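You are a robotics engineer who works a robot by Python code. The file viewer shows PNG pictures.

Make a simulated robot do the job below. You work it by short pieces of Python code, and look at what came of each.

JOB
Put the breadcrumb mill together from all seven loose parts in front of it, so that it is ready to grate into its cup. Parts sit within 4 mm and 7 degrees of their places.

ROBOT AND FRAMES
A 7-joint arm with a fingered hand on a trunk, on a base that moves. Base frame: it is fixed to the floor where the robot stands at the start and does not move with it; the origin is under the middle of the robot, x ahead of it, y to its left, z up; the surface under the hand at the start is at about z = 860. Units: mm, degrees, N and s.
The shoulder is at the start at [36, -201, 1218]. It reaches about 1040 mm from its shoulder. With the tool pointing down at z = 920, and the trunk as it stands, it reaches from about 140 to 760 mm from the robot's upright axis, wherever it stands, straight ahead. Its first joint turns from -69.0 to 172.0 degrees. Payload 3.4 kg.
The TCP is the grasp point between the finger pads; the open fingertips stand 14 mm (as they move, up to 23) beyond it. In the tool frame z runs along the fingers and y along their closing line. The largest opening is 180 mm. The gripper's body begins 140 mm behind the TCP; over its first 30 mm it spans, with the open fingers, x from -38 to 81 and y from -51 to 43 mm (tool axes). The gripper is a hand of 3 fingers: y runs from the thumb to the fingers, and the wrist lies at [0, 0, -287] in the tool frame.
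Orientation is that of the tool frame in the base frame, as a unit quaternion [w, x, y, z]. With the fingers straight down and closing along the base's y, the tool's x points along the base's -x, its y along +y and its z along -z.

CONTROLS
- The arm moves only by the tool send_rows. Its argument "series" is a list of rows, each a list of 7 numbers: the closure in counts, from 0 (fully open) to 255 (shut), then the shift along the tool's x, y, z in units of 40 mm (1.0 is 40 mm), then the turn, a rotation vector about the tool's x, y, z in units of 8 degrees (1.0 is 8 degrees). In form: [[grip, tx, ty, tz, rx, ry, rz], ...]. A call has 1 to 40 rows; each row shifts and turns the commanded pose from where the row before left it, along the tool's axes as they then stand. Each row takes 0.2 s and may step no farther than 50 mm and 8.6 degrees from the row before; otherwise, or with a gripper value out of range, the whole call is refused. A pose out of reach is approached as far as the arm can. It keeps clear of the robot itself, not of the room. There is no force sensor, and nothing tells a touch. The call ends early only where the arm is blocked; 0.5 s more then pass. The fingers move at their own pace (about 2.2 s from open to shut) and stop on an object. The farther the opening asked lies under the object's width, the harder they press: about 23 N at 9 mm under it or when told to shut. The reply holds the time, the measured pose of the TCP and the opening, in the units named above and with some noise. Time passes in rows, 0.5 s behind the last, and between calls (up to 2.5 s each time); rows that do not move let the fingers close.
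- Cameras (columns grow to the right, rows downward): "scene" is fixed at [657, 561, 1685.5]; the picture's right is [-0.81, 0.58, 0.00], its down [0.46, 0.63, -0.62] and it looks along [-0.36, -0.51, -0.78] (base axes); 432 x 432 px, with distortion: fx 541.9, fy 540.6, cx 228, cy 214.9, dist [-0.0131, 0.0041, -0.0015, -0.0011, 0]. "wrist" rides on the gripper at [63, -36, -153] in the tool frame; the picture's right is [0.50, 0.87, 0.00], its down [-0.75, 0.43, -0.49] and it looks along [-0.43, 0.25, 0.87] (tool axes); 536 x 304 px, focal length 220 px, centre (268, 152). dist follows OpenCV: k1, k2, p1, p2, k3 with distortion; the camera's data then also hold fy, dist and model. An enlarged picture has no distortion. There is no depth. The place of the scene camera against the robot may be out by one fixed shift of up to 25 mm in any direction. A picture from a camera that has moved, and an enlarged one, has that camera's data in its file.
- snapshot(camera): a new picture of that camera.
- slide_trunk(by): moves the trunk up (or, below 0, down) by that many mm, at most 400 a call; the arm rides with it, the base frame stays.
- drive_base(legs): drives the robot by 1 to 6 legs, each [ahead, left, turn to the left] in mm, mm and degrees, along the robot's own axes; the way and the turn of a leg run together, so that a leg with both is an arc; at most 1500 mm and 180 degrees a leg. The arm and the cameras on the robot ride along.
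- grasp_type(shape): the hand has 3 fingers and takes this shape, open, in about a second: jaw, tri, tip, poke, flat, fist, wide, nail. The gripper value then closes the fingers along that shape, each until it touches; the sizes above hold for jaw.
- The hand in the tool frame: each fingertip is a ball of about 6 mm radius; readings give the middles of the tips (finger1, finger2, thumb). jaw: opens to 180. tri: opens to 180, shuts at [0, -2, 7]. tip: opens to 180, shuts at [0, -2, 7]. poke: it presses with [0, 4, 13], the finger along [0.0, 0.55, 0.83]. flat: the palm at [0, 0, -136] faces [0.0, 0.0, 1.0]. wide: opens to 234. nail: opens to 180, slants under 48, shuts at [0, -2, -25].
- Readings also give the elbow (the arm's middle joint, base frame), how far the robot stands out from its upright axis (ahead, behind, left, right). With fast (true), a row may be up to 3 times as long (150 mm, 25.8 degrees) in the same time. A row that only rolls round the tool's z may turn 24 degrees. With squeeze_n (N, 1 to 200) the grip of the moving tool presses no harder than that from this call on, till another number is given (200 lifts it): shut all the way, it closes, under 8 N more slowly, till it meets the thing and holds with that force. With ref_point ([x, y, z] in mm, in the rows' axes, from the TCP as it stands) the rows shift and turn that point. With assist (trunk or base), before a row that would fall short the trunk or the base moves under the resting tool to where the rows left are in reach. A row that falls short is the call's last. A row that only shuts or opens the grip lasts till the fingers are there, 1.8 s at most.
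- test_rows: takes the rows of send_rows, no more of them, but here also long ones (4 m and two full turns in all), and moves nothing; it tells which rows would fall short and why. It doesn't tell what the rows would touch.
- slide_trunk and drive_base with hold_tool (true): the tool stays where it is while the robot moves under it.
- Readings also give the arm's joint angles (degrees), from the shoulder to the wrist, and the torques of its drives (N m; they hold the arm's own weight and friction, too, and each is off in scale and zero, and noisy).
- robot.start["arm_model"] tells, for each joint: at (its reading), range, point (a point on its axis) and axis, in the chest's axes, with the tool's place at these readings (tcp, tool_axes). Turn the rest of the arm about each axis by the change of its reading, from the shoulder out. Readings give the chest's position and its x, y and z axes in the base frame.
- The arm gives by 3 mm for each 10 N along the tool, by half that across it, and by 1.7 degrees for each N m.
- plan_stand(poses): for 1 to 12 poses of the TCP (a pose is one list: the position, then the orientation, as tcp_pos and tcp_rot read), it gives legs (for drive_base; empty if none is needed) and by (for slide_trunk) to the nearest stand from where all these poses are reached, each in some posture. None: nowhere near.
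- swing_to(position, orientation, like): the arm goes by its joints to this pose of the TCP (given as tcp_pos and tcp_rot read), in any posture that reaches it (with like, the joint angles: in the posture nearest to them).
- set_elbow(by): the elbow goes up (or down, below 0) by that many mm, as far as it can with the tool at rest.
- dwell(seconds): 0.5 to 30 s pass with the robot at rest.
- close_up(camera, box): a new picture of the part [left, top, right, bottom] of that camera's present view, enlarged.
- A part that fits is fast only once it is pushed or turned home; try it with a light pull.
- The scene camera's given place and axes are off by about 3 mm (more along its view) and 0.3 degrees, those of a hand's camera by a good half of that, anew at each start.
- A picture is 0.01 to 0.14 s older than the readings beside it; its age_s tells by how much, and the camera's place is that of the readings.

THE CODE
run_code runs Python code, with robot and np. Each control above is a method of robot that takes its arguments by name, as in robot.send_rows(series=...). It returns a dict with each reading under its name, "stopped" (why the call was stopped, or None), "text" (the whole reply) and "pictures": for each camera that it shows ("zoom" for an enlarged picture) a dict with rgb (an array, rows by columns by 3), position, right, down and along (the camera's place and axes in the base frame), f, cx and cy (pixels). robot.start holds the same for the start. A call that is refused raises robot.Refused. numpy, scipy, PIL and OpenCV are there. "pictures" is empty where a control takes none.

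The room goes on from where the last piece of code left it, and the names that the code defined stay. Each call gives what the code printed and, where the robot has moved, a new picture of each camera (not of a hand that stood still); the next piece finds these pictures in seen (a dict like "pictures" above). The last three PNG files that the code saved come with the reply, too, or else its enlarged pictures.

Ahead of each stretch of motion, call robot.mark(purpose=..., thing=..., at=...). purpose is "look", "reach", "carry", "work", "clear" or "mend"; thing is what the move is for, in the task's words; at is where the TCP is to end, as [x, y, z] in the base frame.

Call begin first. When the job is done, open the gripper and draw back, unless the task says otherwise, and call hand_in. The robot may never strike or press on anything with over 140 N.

Request:
begin()

```text
The code runs in /workdir/runs/start0.
time: 0.0
tcp_pos: [279.8, 229.4, 1288.1]
tcp_rot: [-0.001, 0.0, 1.0, 0.001]
width: 179.9
shape: jaw
fingertips: [[83.0, 48.0, 7.4], [-83.3, 48.1, 7.5], [0.2, -95.3, 7.6]]
joint angles: [121.4, -12.9, -54.1, 90.7, 121.1, -115.1, 29.7]
joint torques: [14.88, 4.88, 6.91, -3.05, -0.69, -0.01, -0.02]
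elbow: [349.6, -90.1, 1408.3]
trunk travel left (down, up): [-325.0, 217.0]
robot x, y, heading: [0.2, -0.9, -0.1]
stands out: [435.0, 255.0, 287.0, 272.0]
chest position: [18.5, -0.6, 1218.7]
chest axes: [[0.9985, 0.0, -0.0548], [0.0, 1.0, 0.0006], [0.0548, -0.0006, 0.9985]]
at 0 s; pictures: scene, wrist
```

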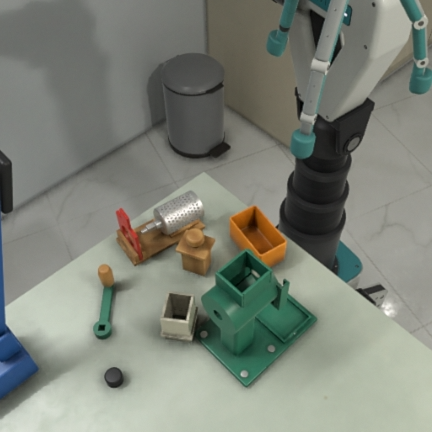

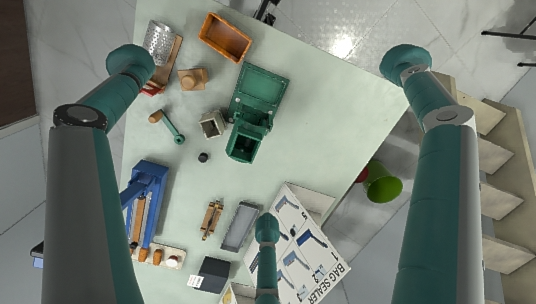

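```python
from PIL import Image
import json
print({k:v for k,v in robot.start.items() if k not in('pictures','text')})
for c,p in robot.start['pictures'].items():
    print(c,{k:v for k,v in p.items() if k!='rgb'})
def save(p,name,s=1):
    im=Image.fromarray(p['rgb'])
    if s!=1: im=im.resize((int(im.width*s),int(im.height*s)),Image.LANCZOS)
    im.save(name)
Z={}
for n,b in dict(a=[80,170,330,420],b=[100,180,220,300],c=[190,240,330,390]).items():
    r=robot.close_up(camera='scene',box=b)
    Z[n]=r['pictures']['zoom']
    print(Z[n]['rgb'].shape,{k:v for k,v in Z[n].items() if k!='rgb'})
    save(Z[n],f'z_{n}.png',2)
```

```text
{'stopped': None, 'time': 0.0, 'tcp_pos': [279.8, 229.4, 1288.1], 'tcp_rot': [-0.001, 0.0, 1.0, 0.001], 'width': 179.9, 'shape': 'jaw', 'fingertips': [[83.0, 48.0, 7.4], [-83.3, 48.1, 7.5], [0.2, -95.3, 7.6]], 'joint angles': [121.4, -12.9, -54.1, 90.7, 121.1, -115.1, 29.7], 'joint torques': [14.88, 4.88, 6.91, -3.05, -0.69, -0.01, -0.02], 'elbow': [349.6, -90.1, 1408.3], 'trunk travel left (down, up)': [-325.0, 217.0], 'robot x, y, heading': [0.2, -0.9, -0.1], 'stands out': [435.0, 255.0, 287.0, 272.0], 'chest position': [18.5, -0.6, 1218.7], 'chest axes': [[0.9985, 0.0, -0.0548], [0.0, 1.0, 0.0006], [0.0548, -0.0006, 0.9985]], 'arm_model': {'at': [121.4, -12.92, -54.11, 90.7, 121.08, -115.11, 29.67], 'range': [[-66.0, 170.0], [-23.0, 147.0], [-147.0, 147.0], [2.0, 144.0], [-164.0, 164.0], [-115.0, 115.0], [-172.0, 172.0]], 'point': [[16.8, -125.3, 0.5], [16.8, -200.2, 0.6], [112.7, -174.4, 59.4], [321.6, -88.7, 209.7], [294.5, 8.3, 271.5], [238.3, 231.2, 370.9], [241.4, 231.2, 316.0]], 'axis': [[0.0, -1.0, 0.0006], [0.5232, -0.0005, -0.8522], [0.8306, 0.224, 0.5099], [-0.3122, -0.5709, 0.7593], [-0.4712, 0.7871, 0.3981], [0.8677, 0.4947, 0.0488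], [0.0565, -0.0005, -0.9984]], 'slides': [False, False, False, False, False, False, False], 'tcp': [254.5, 231.1, 84.2], 'tool_axes': [[-0.9984, 0.0003, -0.0565], [0.0003, 1.0, -0.0004], [0.0565, -0.0005, -0.9984]]}}
scene {'position': array([ 657. ,  561. , 1685.5]), 'right': array([-0.8124,  0.583 ,  0.    ]), 'down': array([ 0.4553,  0.6345, -0.6246]), 'along': array([-0.3642, -0.5075, -0.7809]), 'f': 541.9, 'cx': 228.0, 'cy': 214.9, 'fy': 540.6, 'dist': array([-0.0131,  0.0041, -0.0015, -0.0011,  0.    ]), 'model': 'radial', 'age_s': 0.091}
wrist {'position': array([ 218.5,  192.8, 1440. ]), 'right': array([-0.5006,  0.8657,  0.0018]), 'down': array([0.7545, 0.4352, 0.4913]), 'along': array([ 0.4244,  0.2472, -0.8711]), 'f': 220.5, 'cx': 268.0, 'cy': 152.0, 'age_s': 0.043}
(432, 432, 3) {'position': array([ 657. ,  561. , 1685.5]), 'right': array([-0.8124,  0.583 ,  0.    ]), 'down': array([ 0.4553,  0.6345, -0.6246]), 'along': array([-0.3642, -0.5075, -0.7809]), 'f': 930.7, 'cx': 255.3, 'cy': 77.2, 'age_s': 0.091}
(432, 432, 3) {'position': array([ 657. ,  561. , 1685.5]), 'right': array([-0.8124,  0.583 ,  0.    ]), 'down': array([ 0.4553,  0.6345, -0.6246]), 'along': array([-0.3642, -0.5075, -0.7809]), 'f': 1944.2, 'cx': 460.1, 'cy': 125.3, 'age_s': 0.091}
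(432, 432, 3) {'position': array([ 657. ,  561. , 1685.5]), 'right': array([-0.8124,  0.583 ,  0.    ]), 'down': array([ 0.4553,  0.6345, -0.6246]), 'along': array([-0.3642, -0.5075, -0.7809]), 'f': 1549.7, 'cx': 123.8, 'cy': -72.0, 'age_s': 0.091}
at 0 s; pictures: z_a.png, z_b.png, z_c.png
```

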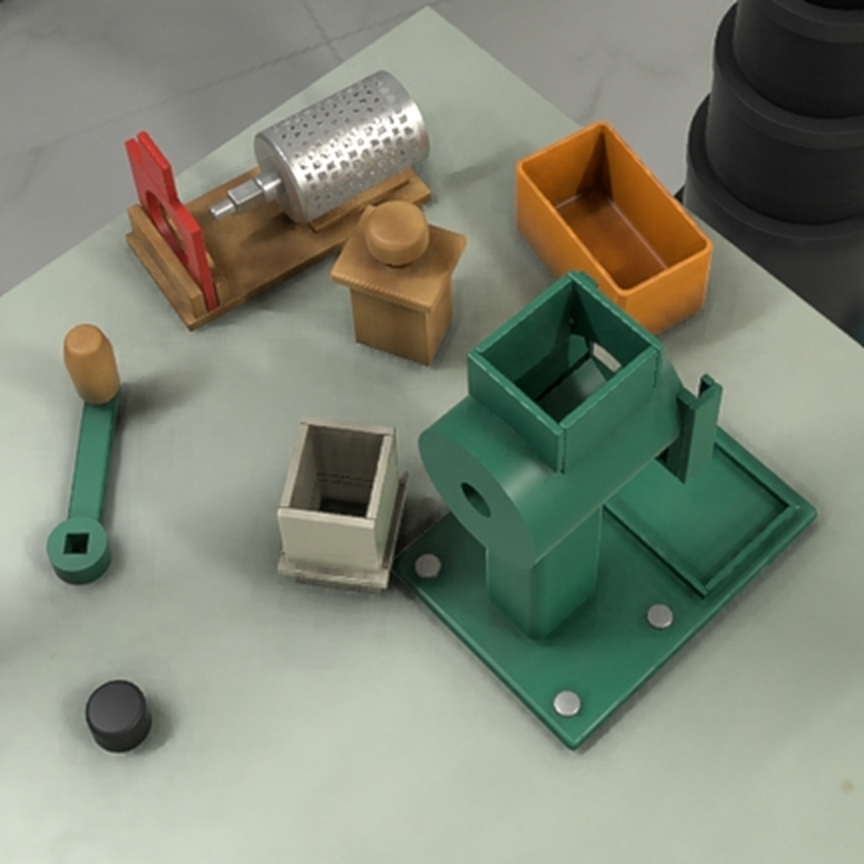

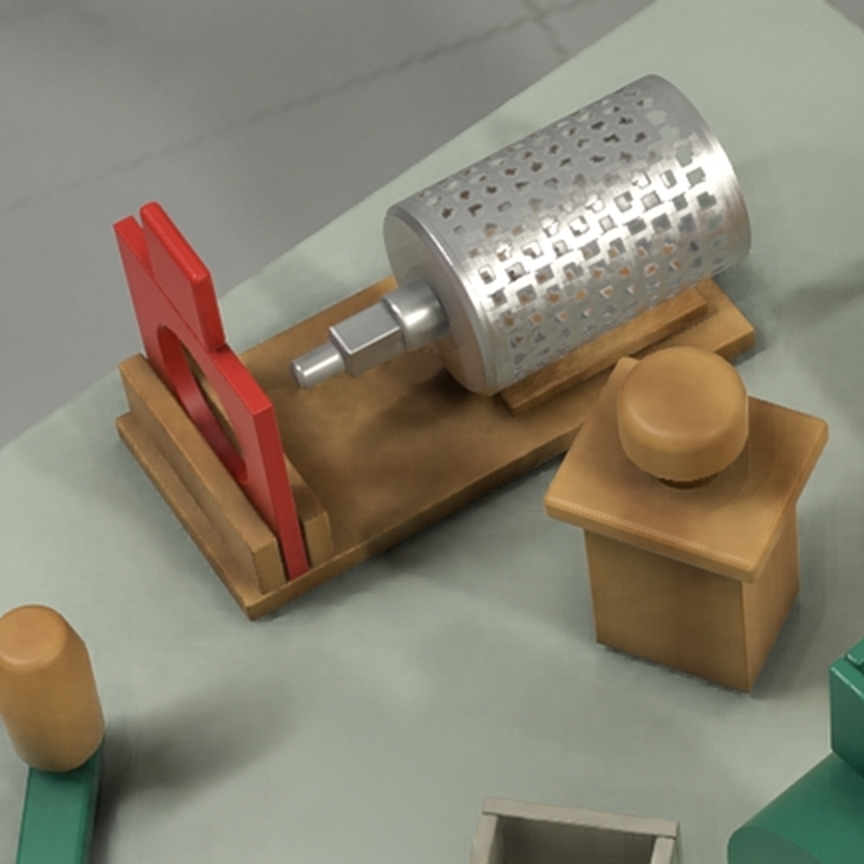

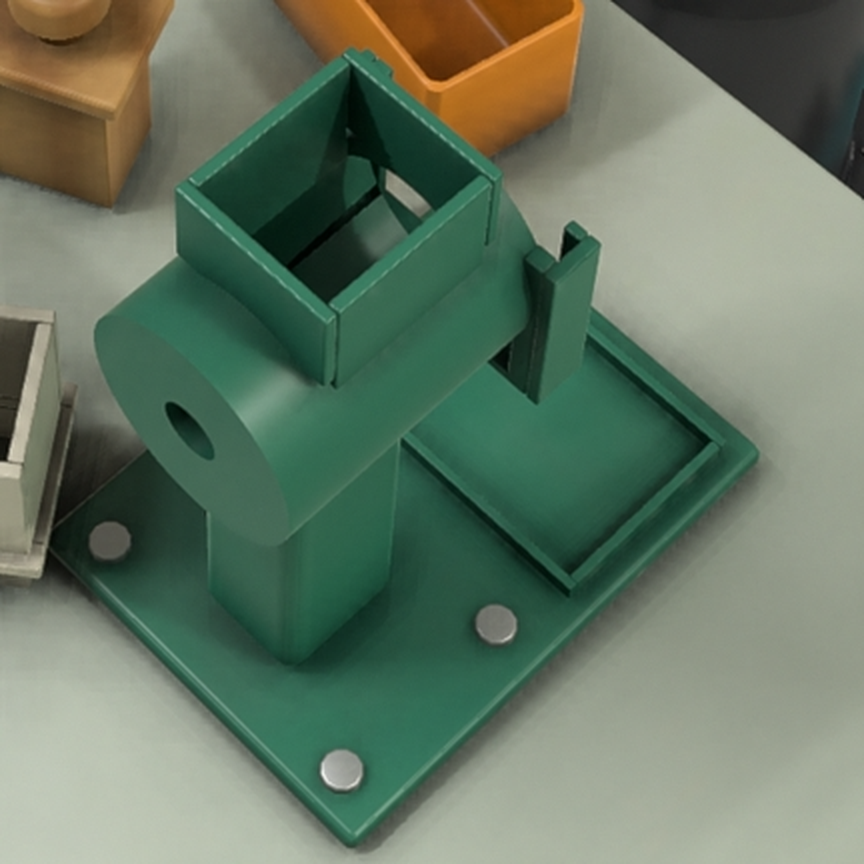

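```python
for n,b in dict(wa=[130,0,310,180],wb=[215,50,305,170],wc=[135,10,215,110]).items():
    r=robot.close_up(camera='wrist',box=b)
    Z[n]=r['pictures']['zoom']
    print(Z[n]['rgb'].shape,{k:v for k,v in Z[n].items() if k!='rgb'})
    save(Z[n],f'z_{n}.png',2)
```

```text
(304, 536, 3) {'position': array([ 218.5,  192.8, 1440. ]), 'right': array([-0.5006,  0.8657,  0.0018]), 'down': array([0.7545, 0.4352, 0.4913]), 'along': array([ 0.4244,  0.2472, -0.8711]), 'f': 372.5, 'cx': 349.1, 'cy': 256.7, 'age_s': 0.043}
(304, 536, 3) {'position': array([ 218.5,  192.8, 1440. ]), 'right': array([-0.5006,  0.8657,  0.0018]), 'down': array([0.7545, 0.4352, 0.4913]), 'along': array([ 0.4244,  0.2472, -0.8711]), 'f': 558.7, 'cx': 288.3, 'cy': 258.4, 'age_s': 0.043}
(304, 536, 3) {'position': array([ 218.5,  192.8, 1440. ]), 'right': array([-0.5006,  0.8657,  0.0018]), 'down': array([0.7545, 0.4352, 0.4913]), 'along': array([ 0.4244,  0.2472, -0.8711]), 'f': 670.5, 'cx': 550.7, 'cy': 431.7, 'age_s': 0.043}
at 0 s; pictures: z_wa.png, z_wb.png, z_wc.png
```

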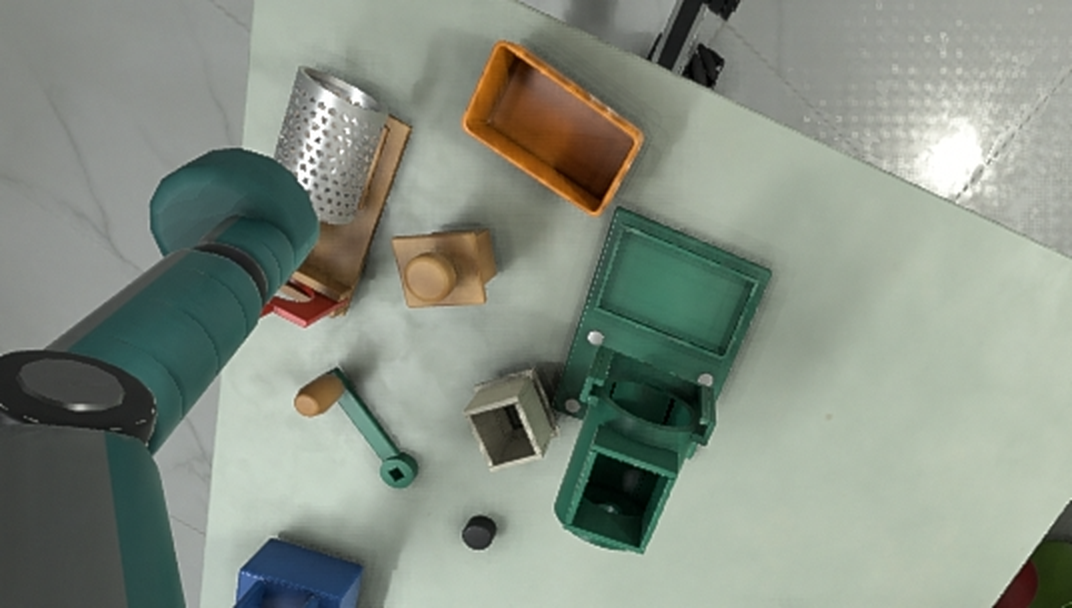

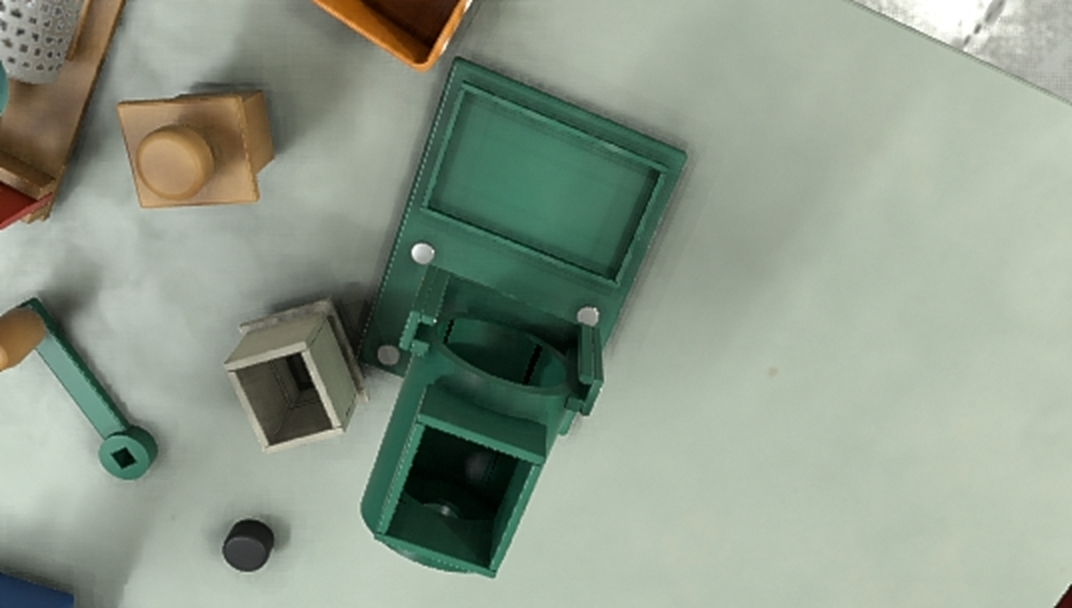

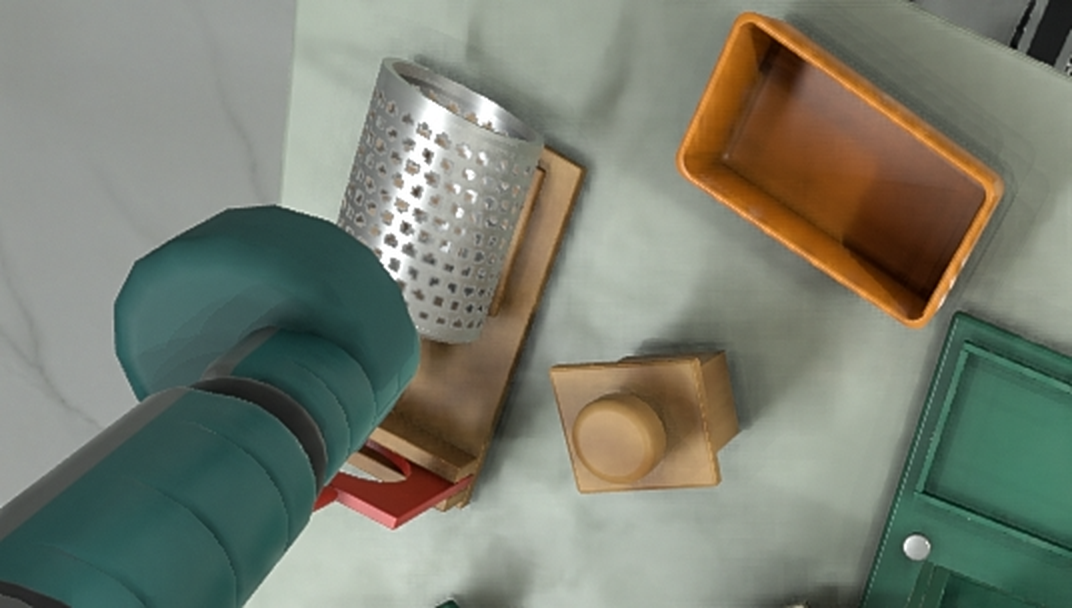

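```python
from PIL import ImageDraw
from scipy.spatial.transform import Rotation as Rot
from scipy.optimize import least_squares
import cv2
def zoom(cam,box,name=None,s=2,grid=False):
    r=robot.close_up(camera=cam,box=list(box))
    p=r['pictures']['zoom']
    if name:
        Z[name]=p
        save(p,f'z_{name}.png',s)
    return p
zoom('scene',[145,275,217,347],'s_hop')
zoom('scene',[75,260,155,340],'s_crank')
zoom('scene',[78,340,150,412],'s_cap')
```

```text
at 0 s; pictures: z_s_hop.png, z_s_crank.png, z_s_cap.png
```

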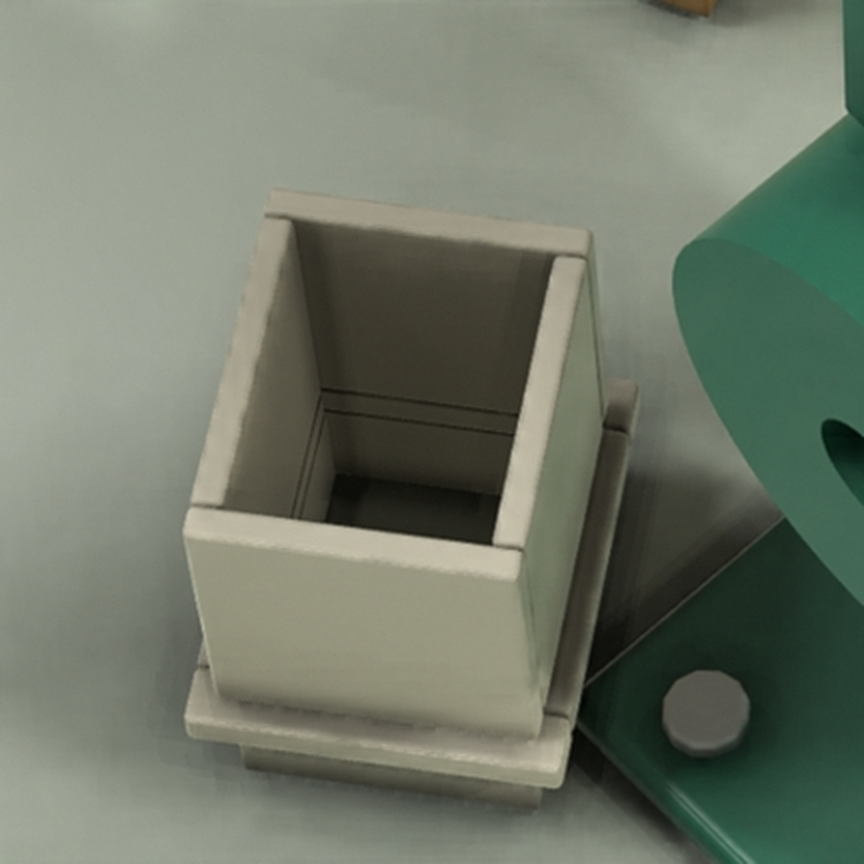

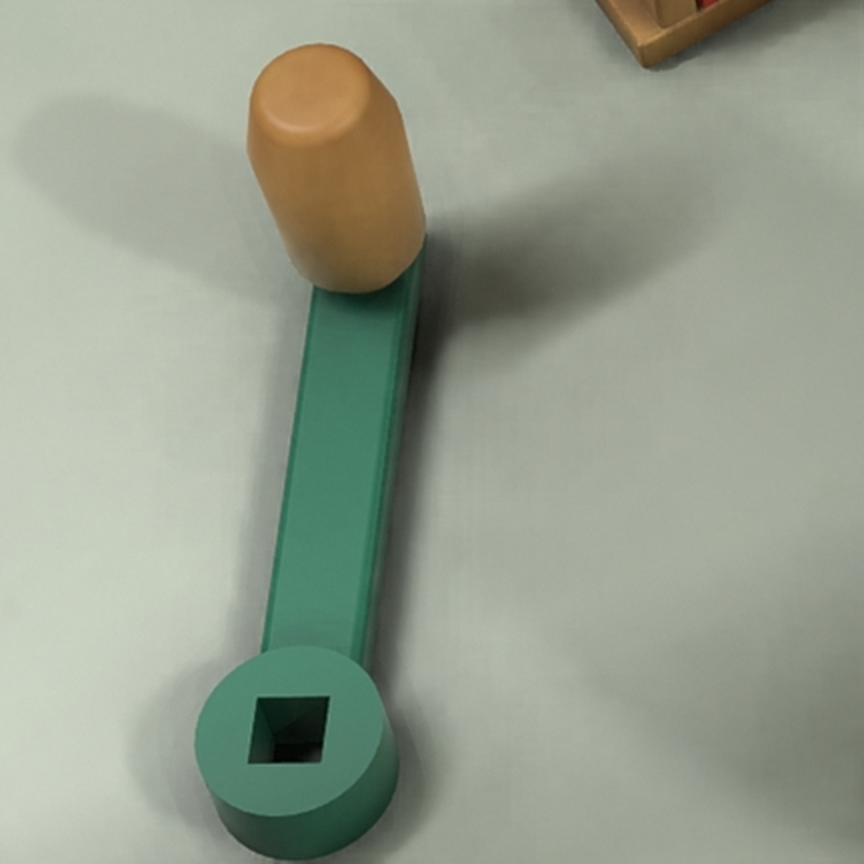

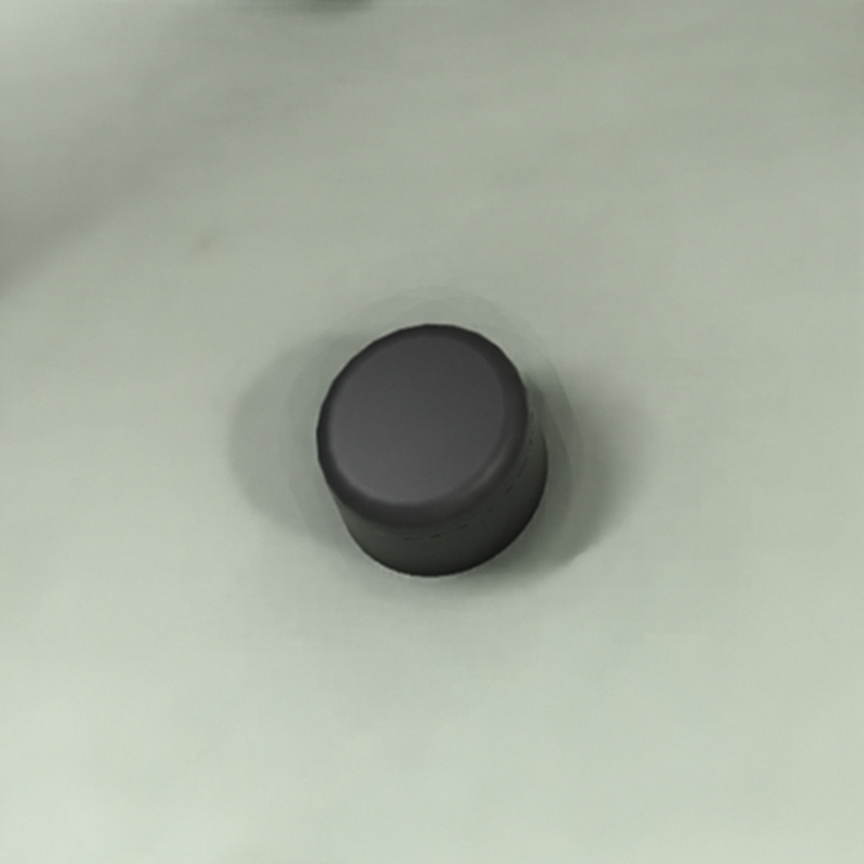

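```python
zoom('scene',[205,245,295,335],'s_top')
zoom('scene',[105,200,177,272],'s_gate')
zoom('scene',[138,180,210,252],'s_drum')
```

```text
at 0 s; pictures: z_s_top.png, z_s_gate.png, z_s_drum.png
```

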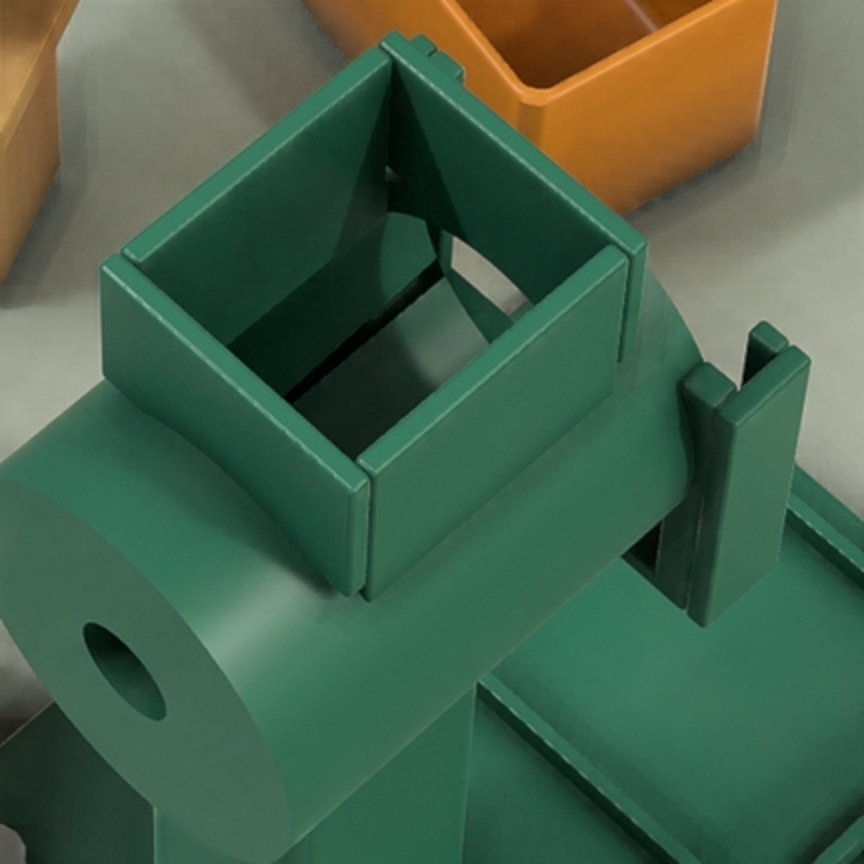

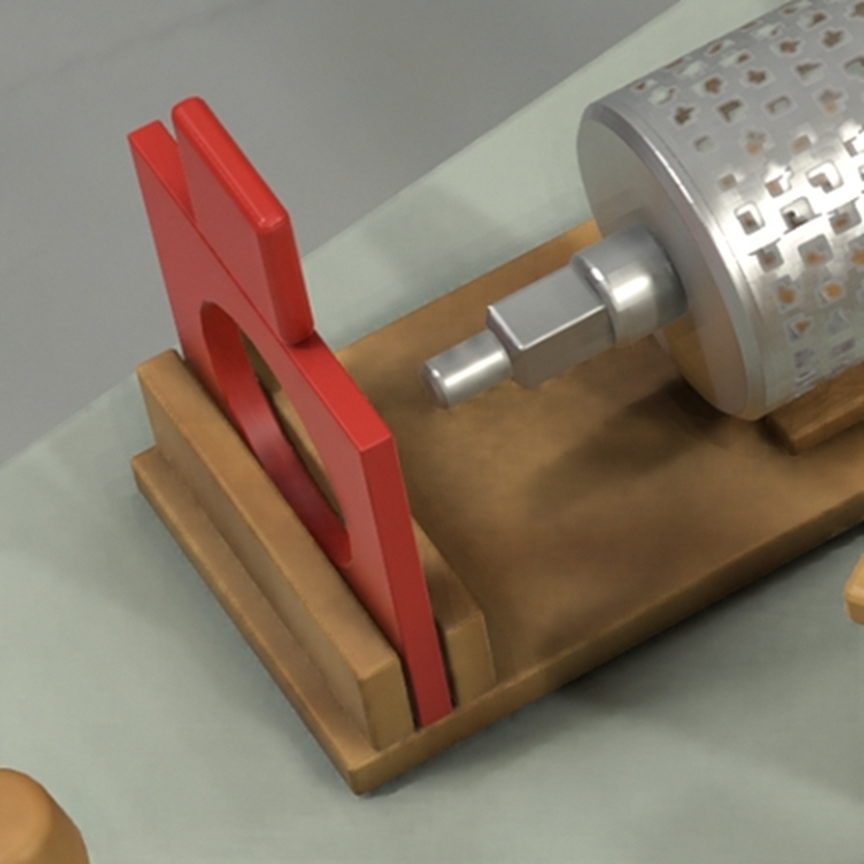

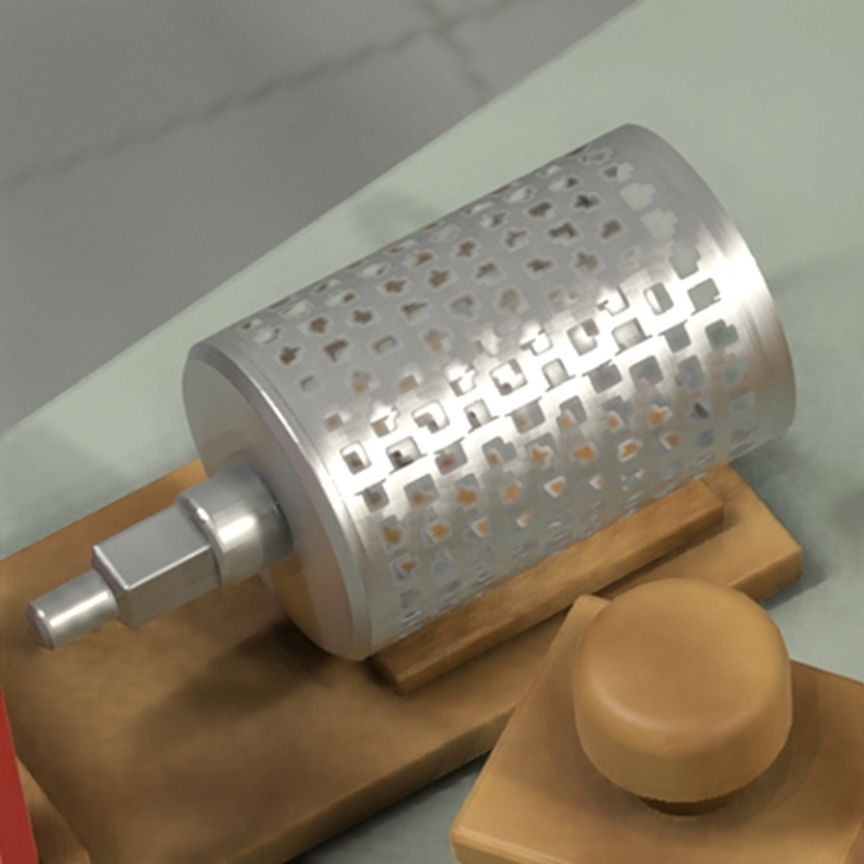

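```python
zoom('wrist',[205,105,295,165],'w_top')
zoom('wrist',[142,105,232,165],'w_small')
zoom('wrist',[215,58,305,122],'w_tray')
```

```text
at 0 s; pictures: z_w_top.png, z_w_small.png, z_w_tray.png
```

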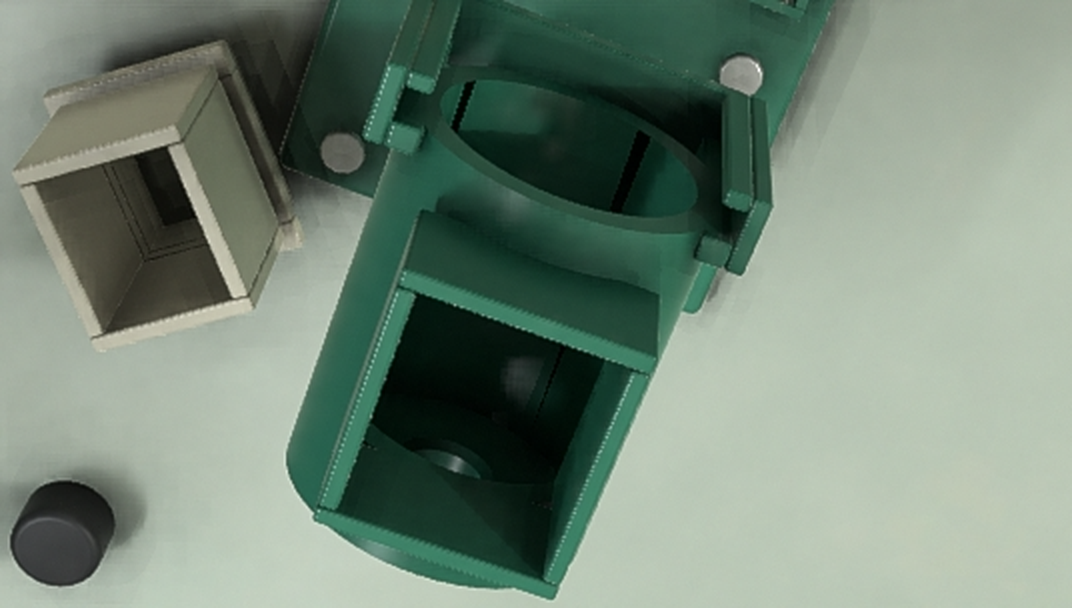

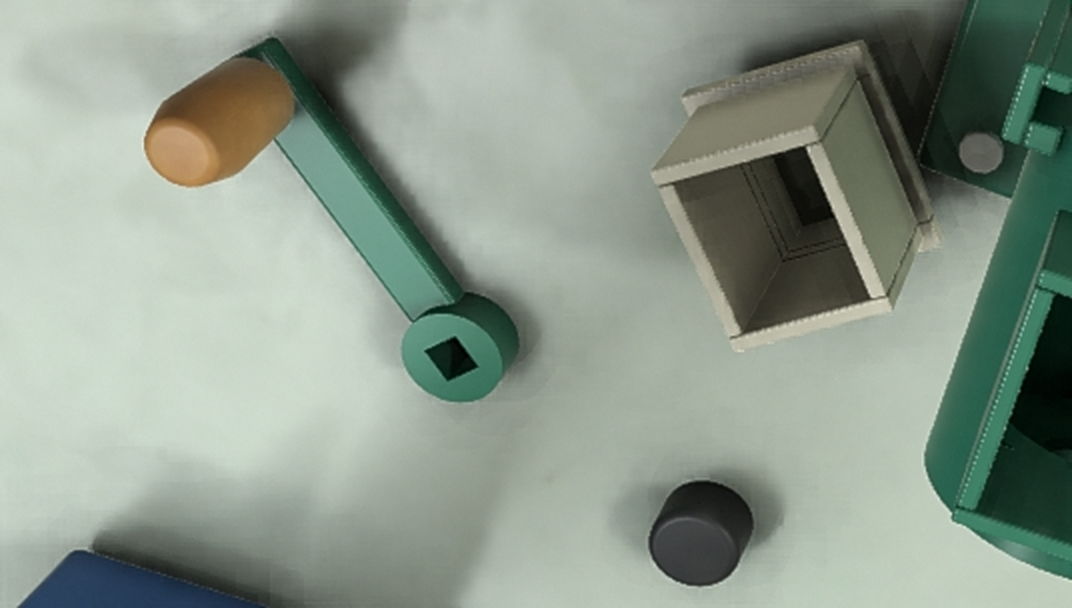

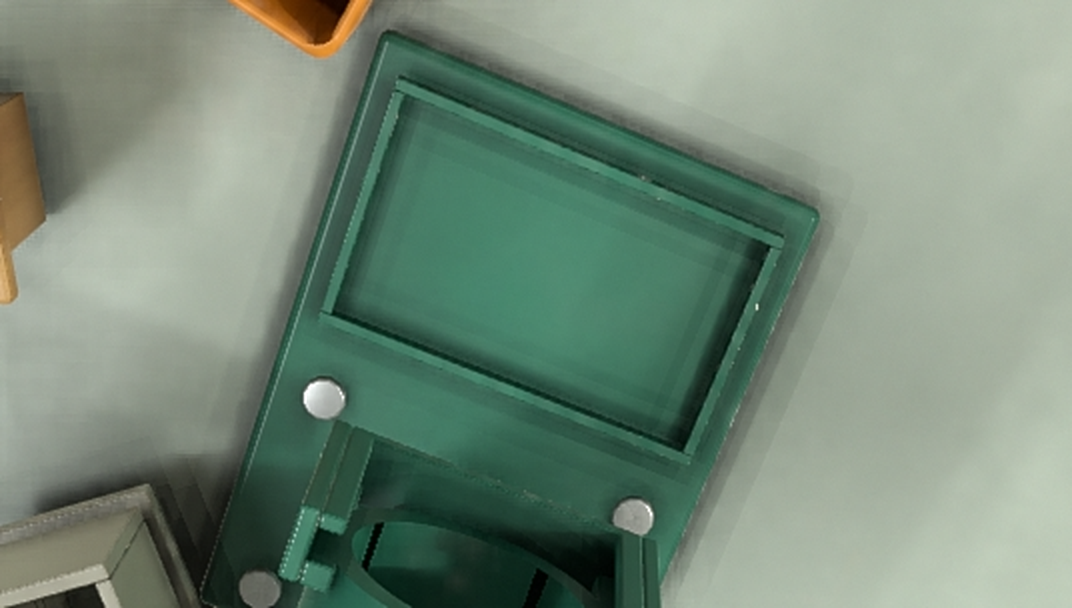

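```python
def ray(p,u,v,s=2,shift=np.zeros(3)):
    u=u/s;v=v/s
    d=p['along']+p['right']*(u-p['cx'])/p['f']+p['down']*(v-p['cy'])/p.get('fy',p['f'])
    return p['position']+shift,d/np.linalg.norm(d)
def proj(p,X,s=2,shift=np.zeros(3)):
    X=np.asarray(X,float)-p['position']-shift
    z=X@p['along']
    return np.stack([(X@p['right']/z*p['f']+p['cx'])*s,(X@p['down']/z*p.get('fy',p['f'])+p['cy'])*s],-1)
def tri(rays):
    A=np.zeros((3,3));b=np.zeros(3)
    for o,d in rays:
        M=np.eye(3)-np.outer(d,d);A+=M;b+=M@o
    X=np.linalg.solve(A,b)
    return X,[np.linalg.norm(np.cross(X-o,d)) for o,d in rays]
def onz(r,z):
    o,d=r;return o+d*(z-o[2])/d[2]
np.set_printoptions(precision=2,suppress=True,linewidth=150)
C={'hopA':(('s_hop',268,190),('w_top',12,172)),'hopB':(('s_hop',593,231),('w_top',178,127)),'hopC':(('s_hop',521,580),('w_top',252,311)),'hopD':(('s_hop',186,535),('w_top',97,352)),
'bolt1':(('s_hop',706,710),('w_top',342,153)),'bolt2':(('c',496,623),('w_top',741,75)),
'so1':(('s_top',392,31),('w_top',402,272)),'so2':(('s_top',648,241),('w_top',657,358)),'so3':(('s_top',356,492),('w_top',556,600)),'so4':(('s_top',100,264),('w_top',313,517)),
'hub':(('s_crank',289,730),('w_small',451,358)),'knob':(('s_crank',311,92),('w_small',180,152)),'cap':(('s_cap',420,418),('w_small',694,549)),
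'base1':(('c',760,455),('w_tray',820,212)),'tr1':(('c',725,442),('w_tray',784,238)),'tr2':(('c',571,589),('w_tray',688,463)),
'push':(('b',683,398),('wc',614,440))}
for k,v in C.items():
    X,e=tri([ray(Z[n],u,w) for n,u,w in v]);print(k,X,np.round(e,2))
zoom('scene',[255,10,330,170],'s_f1')
zoom('scene',[360,20,432,110],'s_f2')
```

```text
hopA [476.4  145.82 937.37] [1.31 1.31]
hopB [445.18 176.22 938.37] [0.79 0.79]
hopC [480.73 211.88 936.76] [0.04 0.04]
hopD [511.59 182.1  936.09] [0.96 0.96]
bolt1 [456.97 215.6  877.83] [0.17 0.17]
bolt2 [384.23 297.86 877.7 ] [1.06 1.06]
so1 [ 387.4   226.81 1076.42] [0.42 0.42]
so2 [ 379.71  275.12 1075.24] [1.09 1.09]
so3 [ 435.99  283.51 1074.18] [0.5 0.5]
so4 [ 442.99  234.22 1074.26] [0.24 0.24]
hub [585.91 112.08 880.73] [2.1 2.1]
knob [536.49  41.86 924.47] [2.61 2.61]
cap [609.28 194.37 882.23] [1.81 1.81]
base1 [288.46 299.68 873.21] [1.91 1.91]
tr1 [297.67 293.46 881.74] [1.8 1.8]
tr2 [362.2  302.84 880.85] [1.47 1.47]
push [389.88  96.8  963.99] [1.2 1.2]
at 0 s; pictures: z_s_f1.png, z_s_f2.png
```

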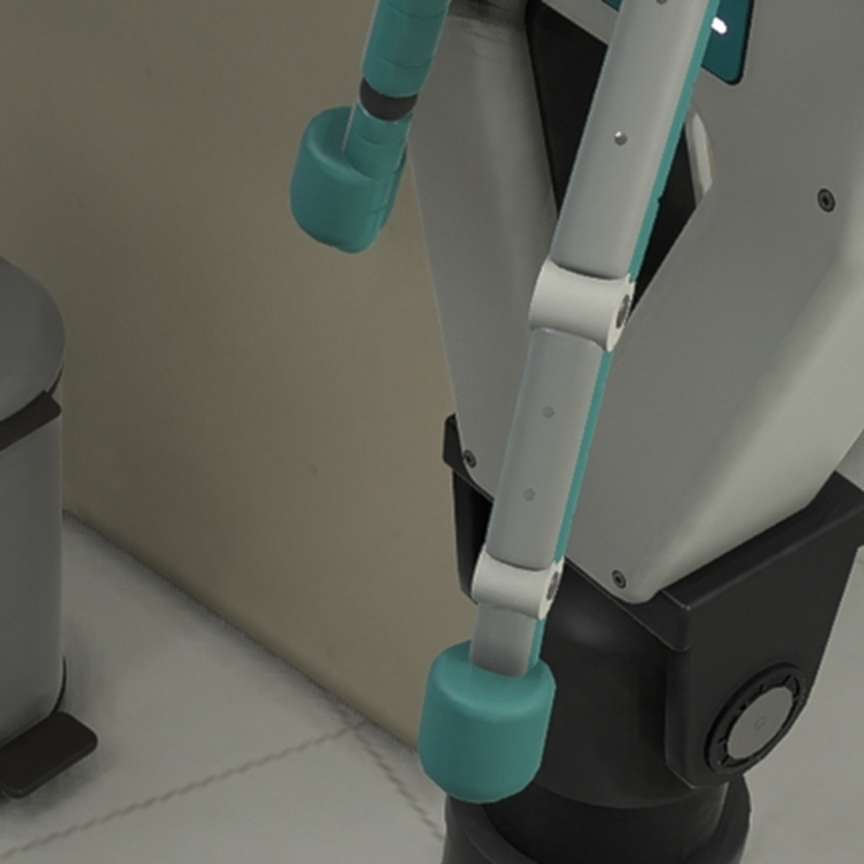

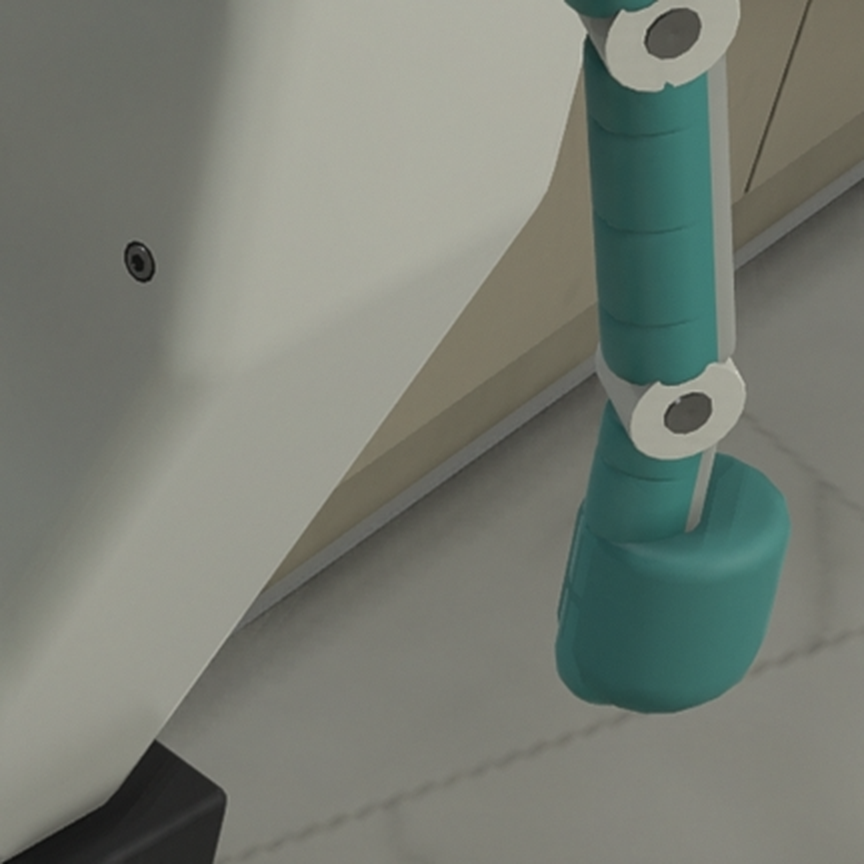

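```python
zoom('wrist',[370,30,460,110],'w_f1')
zoom('wrist',[225,195,315,265],'w_f2')
zoom('wrist',[85,30,175,110],'w_f3')
def qR(q): return Rot.from_quat([q[1],q[2],q[3],q[0]]).as_matrix()
def Rq(R):
    q=Rot.from_matrix(R).as_quat();return [float(q[3]),float(q[0]),float(q[1]),float(q[2])]
st=robot.start
R0=qR(st['tcp_rot']);P0=np.array(st['tcp_pos'])
tips=[P0+R0@np.array(t) for t in st['fingertips']]
print(tips)
for n in['s_f1','s_f2','w_f1','w_f2','w_f3']:
    print(n,proj(Z[n],np.array(tips)).round())
print(robot.start['text'])
print([m for m in dir(robot) if not m.startswith('_')])
```

```text
[array([ 196.79,  277.41, 1280.96]), array([ 363.08,  277.52, 1280.53]), array([ 279.58,  134.12, 1280.31])]
s_f1 [[1053.  470.]
 [ 462.  794.]
 [ 335.  281.]]
s_f2 [[ 543.  740.]
 [-506. 1314.]
 [-731.  405.]]
w_f1 [[  354.   284.]
 [ -576.  1439.]
 [-1491.   282.]]
w_f2 [[ 1588. -1109.]
 [  524.   212.]
 [ -521. -1110.]]
w_f3 [[2520.  284.]
 [1590. 1439.]
 [ 675.  282.]]
time: 0.0
tcp_pos: [279.8, 229.4, 1288.1]
tcp_rot: [-0.001, 0.0, 1.0, 0.001]
width: 179.9
shape: jaw
fingertips: [[83.0, 48.0, 7.4], [-83.3, 48.1, 7.5], [0.2, -95.3, 7.6]]
joint angles: [121.4, -12.9, -54.1, 90.7, 121.1, -115.1, 29.7]
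joint torques: [14.88, 4.88, 6.91, -3.05, -0.69, -0.01, -0.02]
elbow: [349.6, -90.1, 1408.3]
trunk travel left (down, up): [-325.0, 217.0]
robot x, y, heading: [0.2, -0.9, -0.1]
stands out: [435.0, 255.0, 287.0, 272.0]
chest position: [18.5, -0.6, 1218.7]
chest axes: [[0.9985, 0.0, -0.0548], [0.0, 1.0, 0.0006], [0.0548, -0.0006, 0.9985]]
['Refused', 'start']
at 0 s; pictures: z_w_f1.png, z_w_f2.png, z_w_f3.png
```

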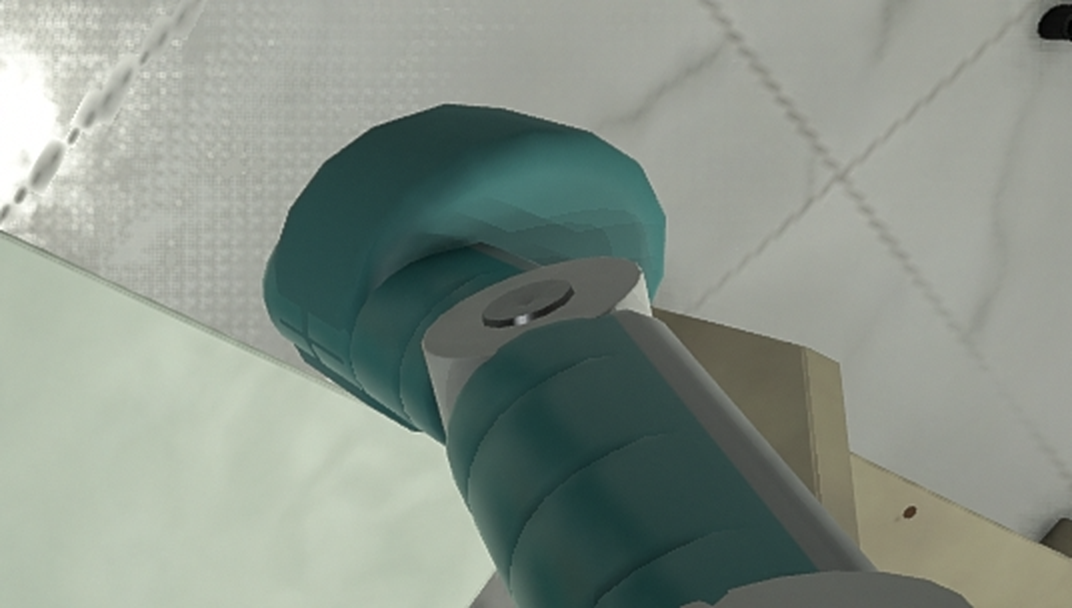

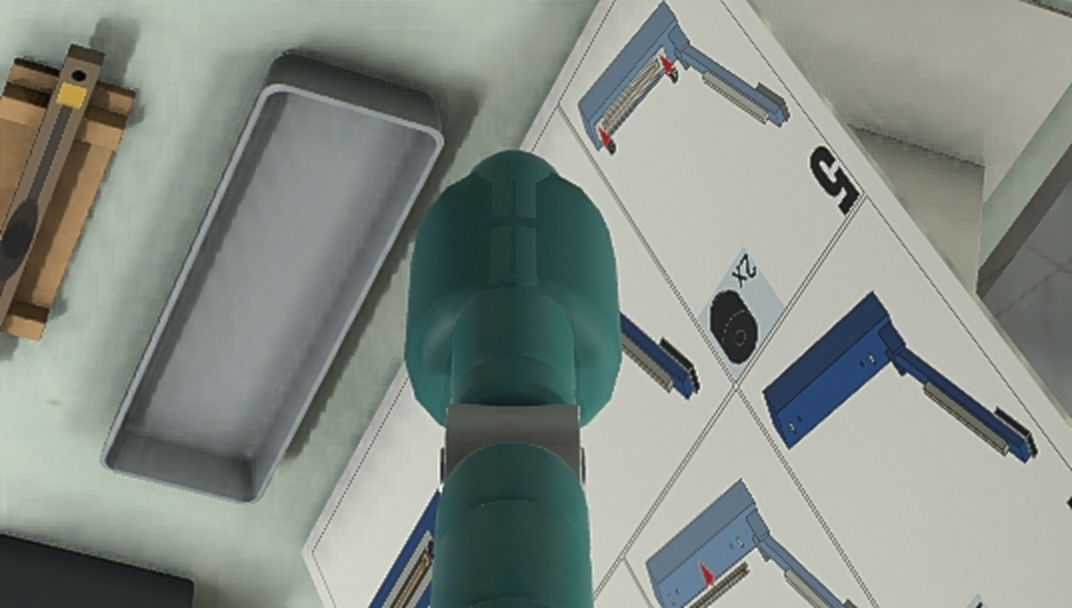

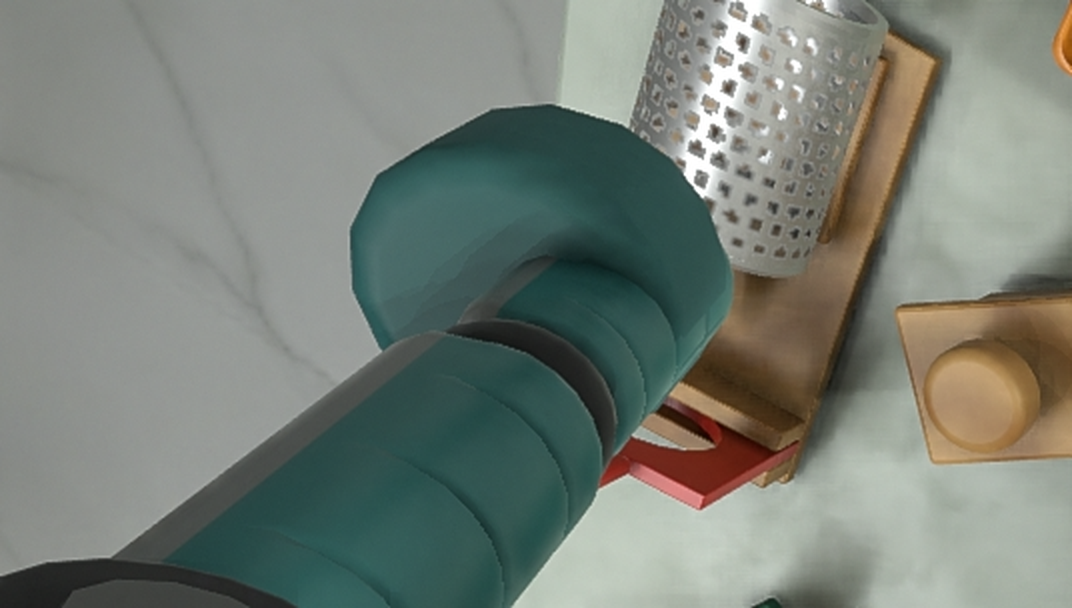

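```python
W0=robot.start['pictures']['wrist'];S0=robot.start['pictures']['scene']
save(W0,'w0.png',2)
def ortho(p,z,x0,x1,y0,y1,res,shift=np.zeros(3),grid=100):
    xs=np.arange(x1,x0,-res);ys=np.arange(y1,y0,-res)
    X,Y=np.meshgrid(xs,ys,indexing='ij')
    P=np.stack([X,Y,np.full_like(X,z)],-1).astype(float)
    uv=proj(p,P,1,shift)-0.5
    bad=((P-p['position'])@p['along'])<1
    uv[bad]=-10
    im=cv2.remap(p['rgb'],uv[...,0].astype(np.float32),uv[...,1].astype(np.float32),cv2.INTER_CUBIC)
    im=Image.fromarray(im);d=ImageDraw.Draw(im)
    if grid:
        for x in np.arange(np.ceil(x0/grid)*grid,x1,grid):
            r=(x1-x)/res;d.line([(0,r),(im.width,r)],fill=(255,255,0),width=1);d.text((2,r),str(int(x)),fill=(255,0,0))
        for y in np.arange(np.ceil(y0/grid)*grid,y1,grid):
            c=(y1-y)/res;d.line([(c,0),(c,im.height)],fill=(255,255,0),width=1);d.text((c,2),str(int(y)),fill=(255,0,0))
    return im
ortho(W0,860,100,1600,-400,1100,1.6).save('o1.png')
ortho(S0,0,-1200,900,-1600,600,2.4,grid=200).save('o2.png')
```

```text
at 0 s; pictures: w0.png, o1.png, o2.png
```

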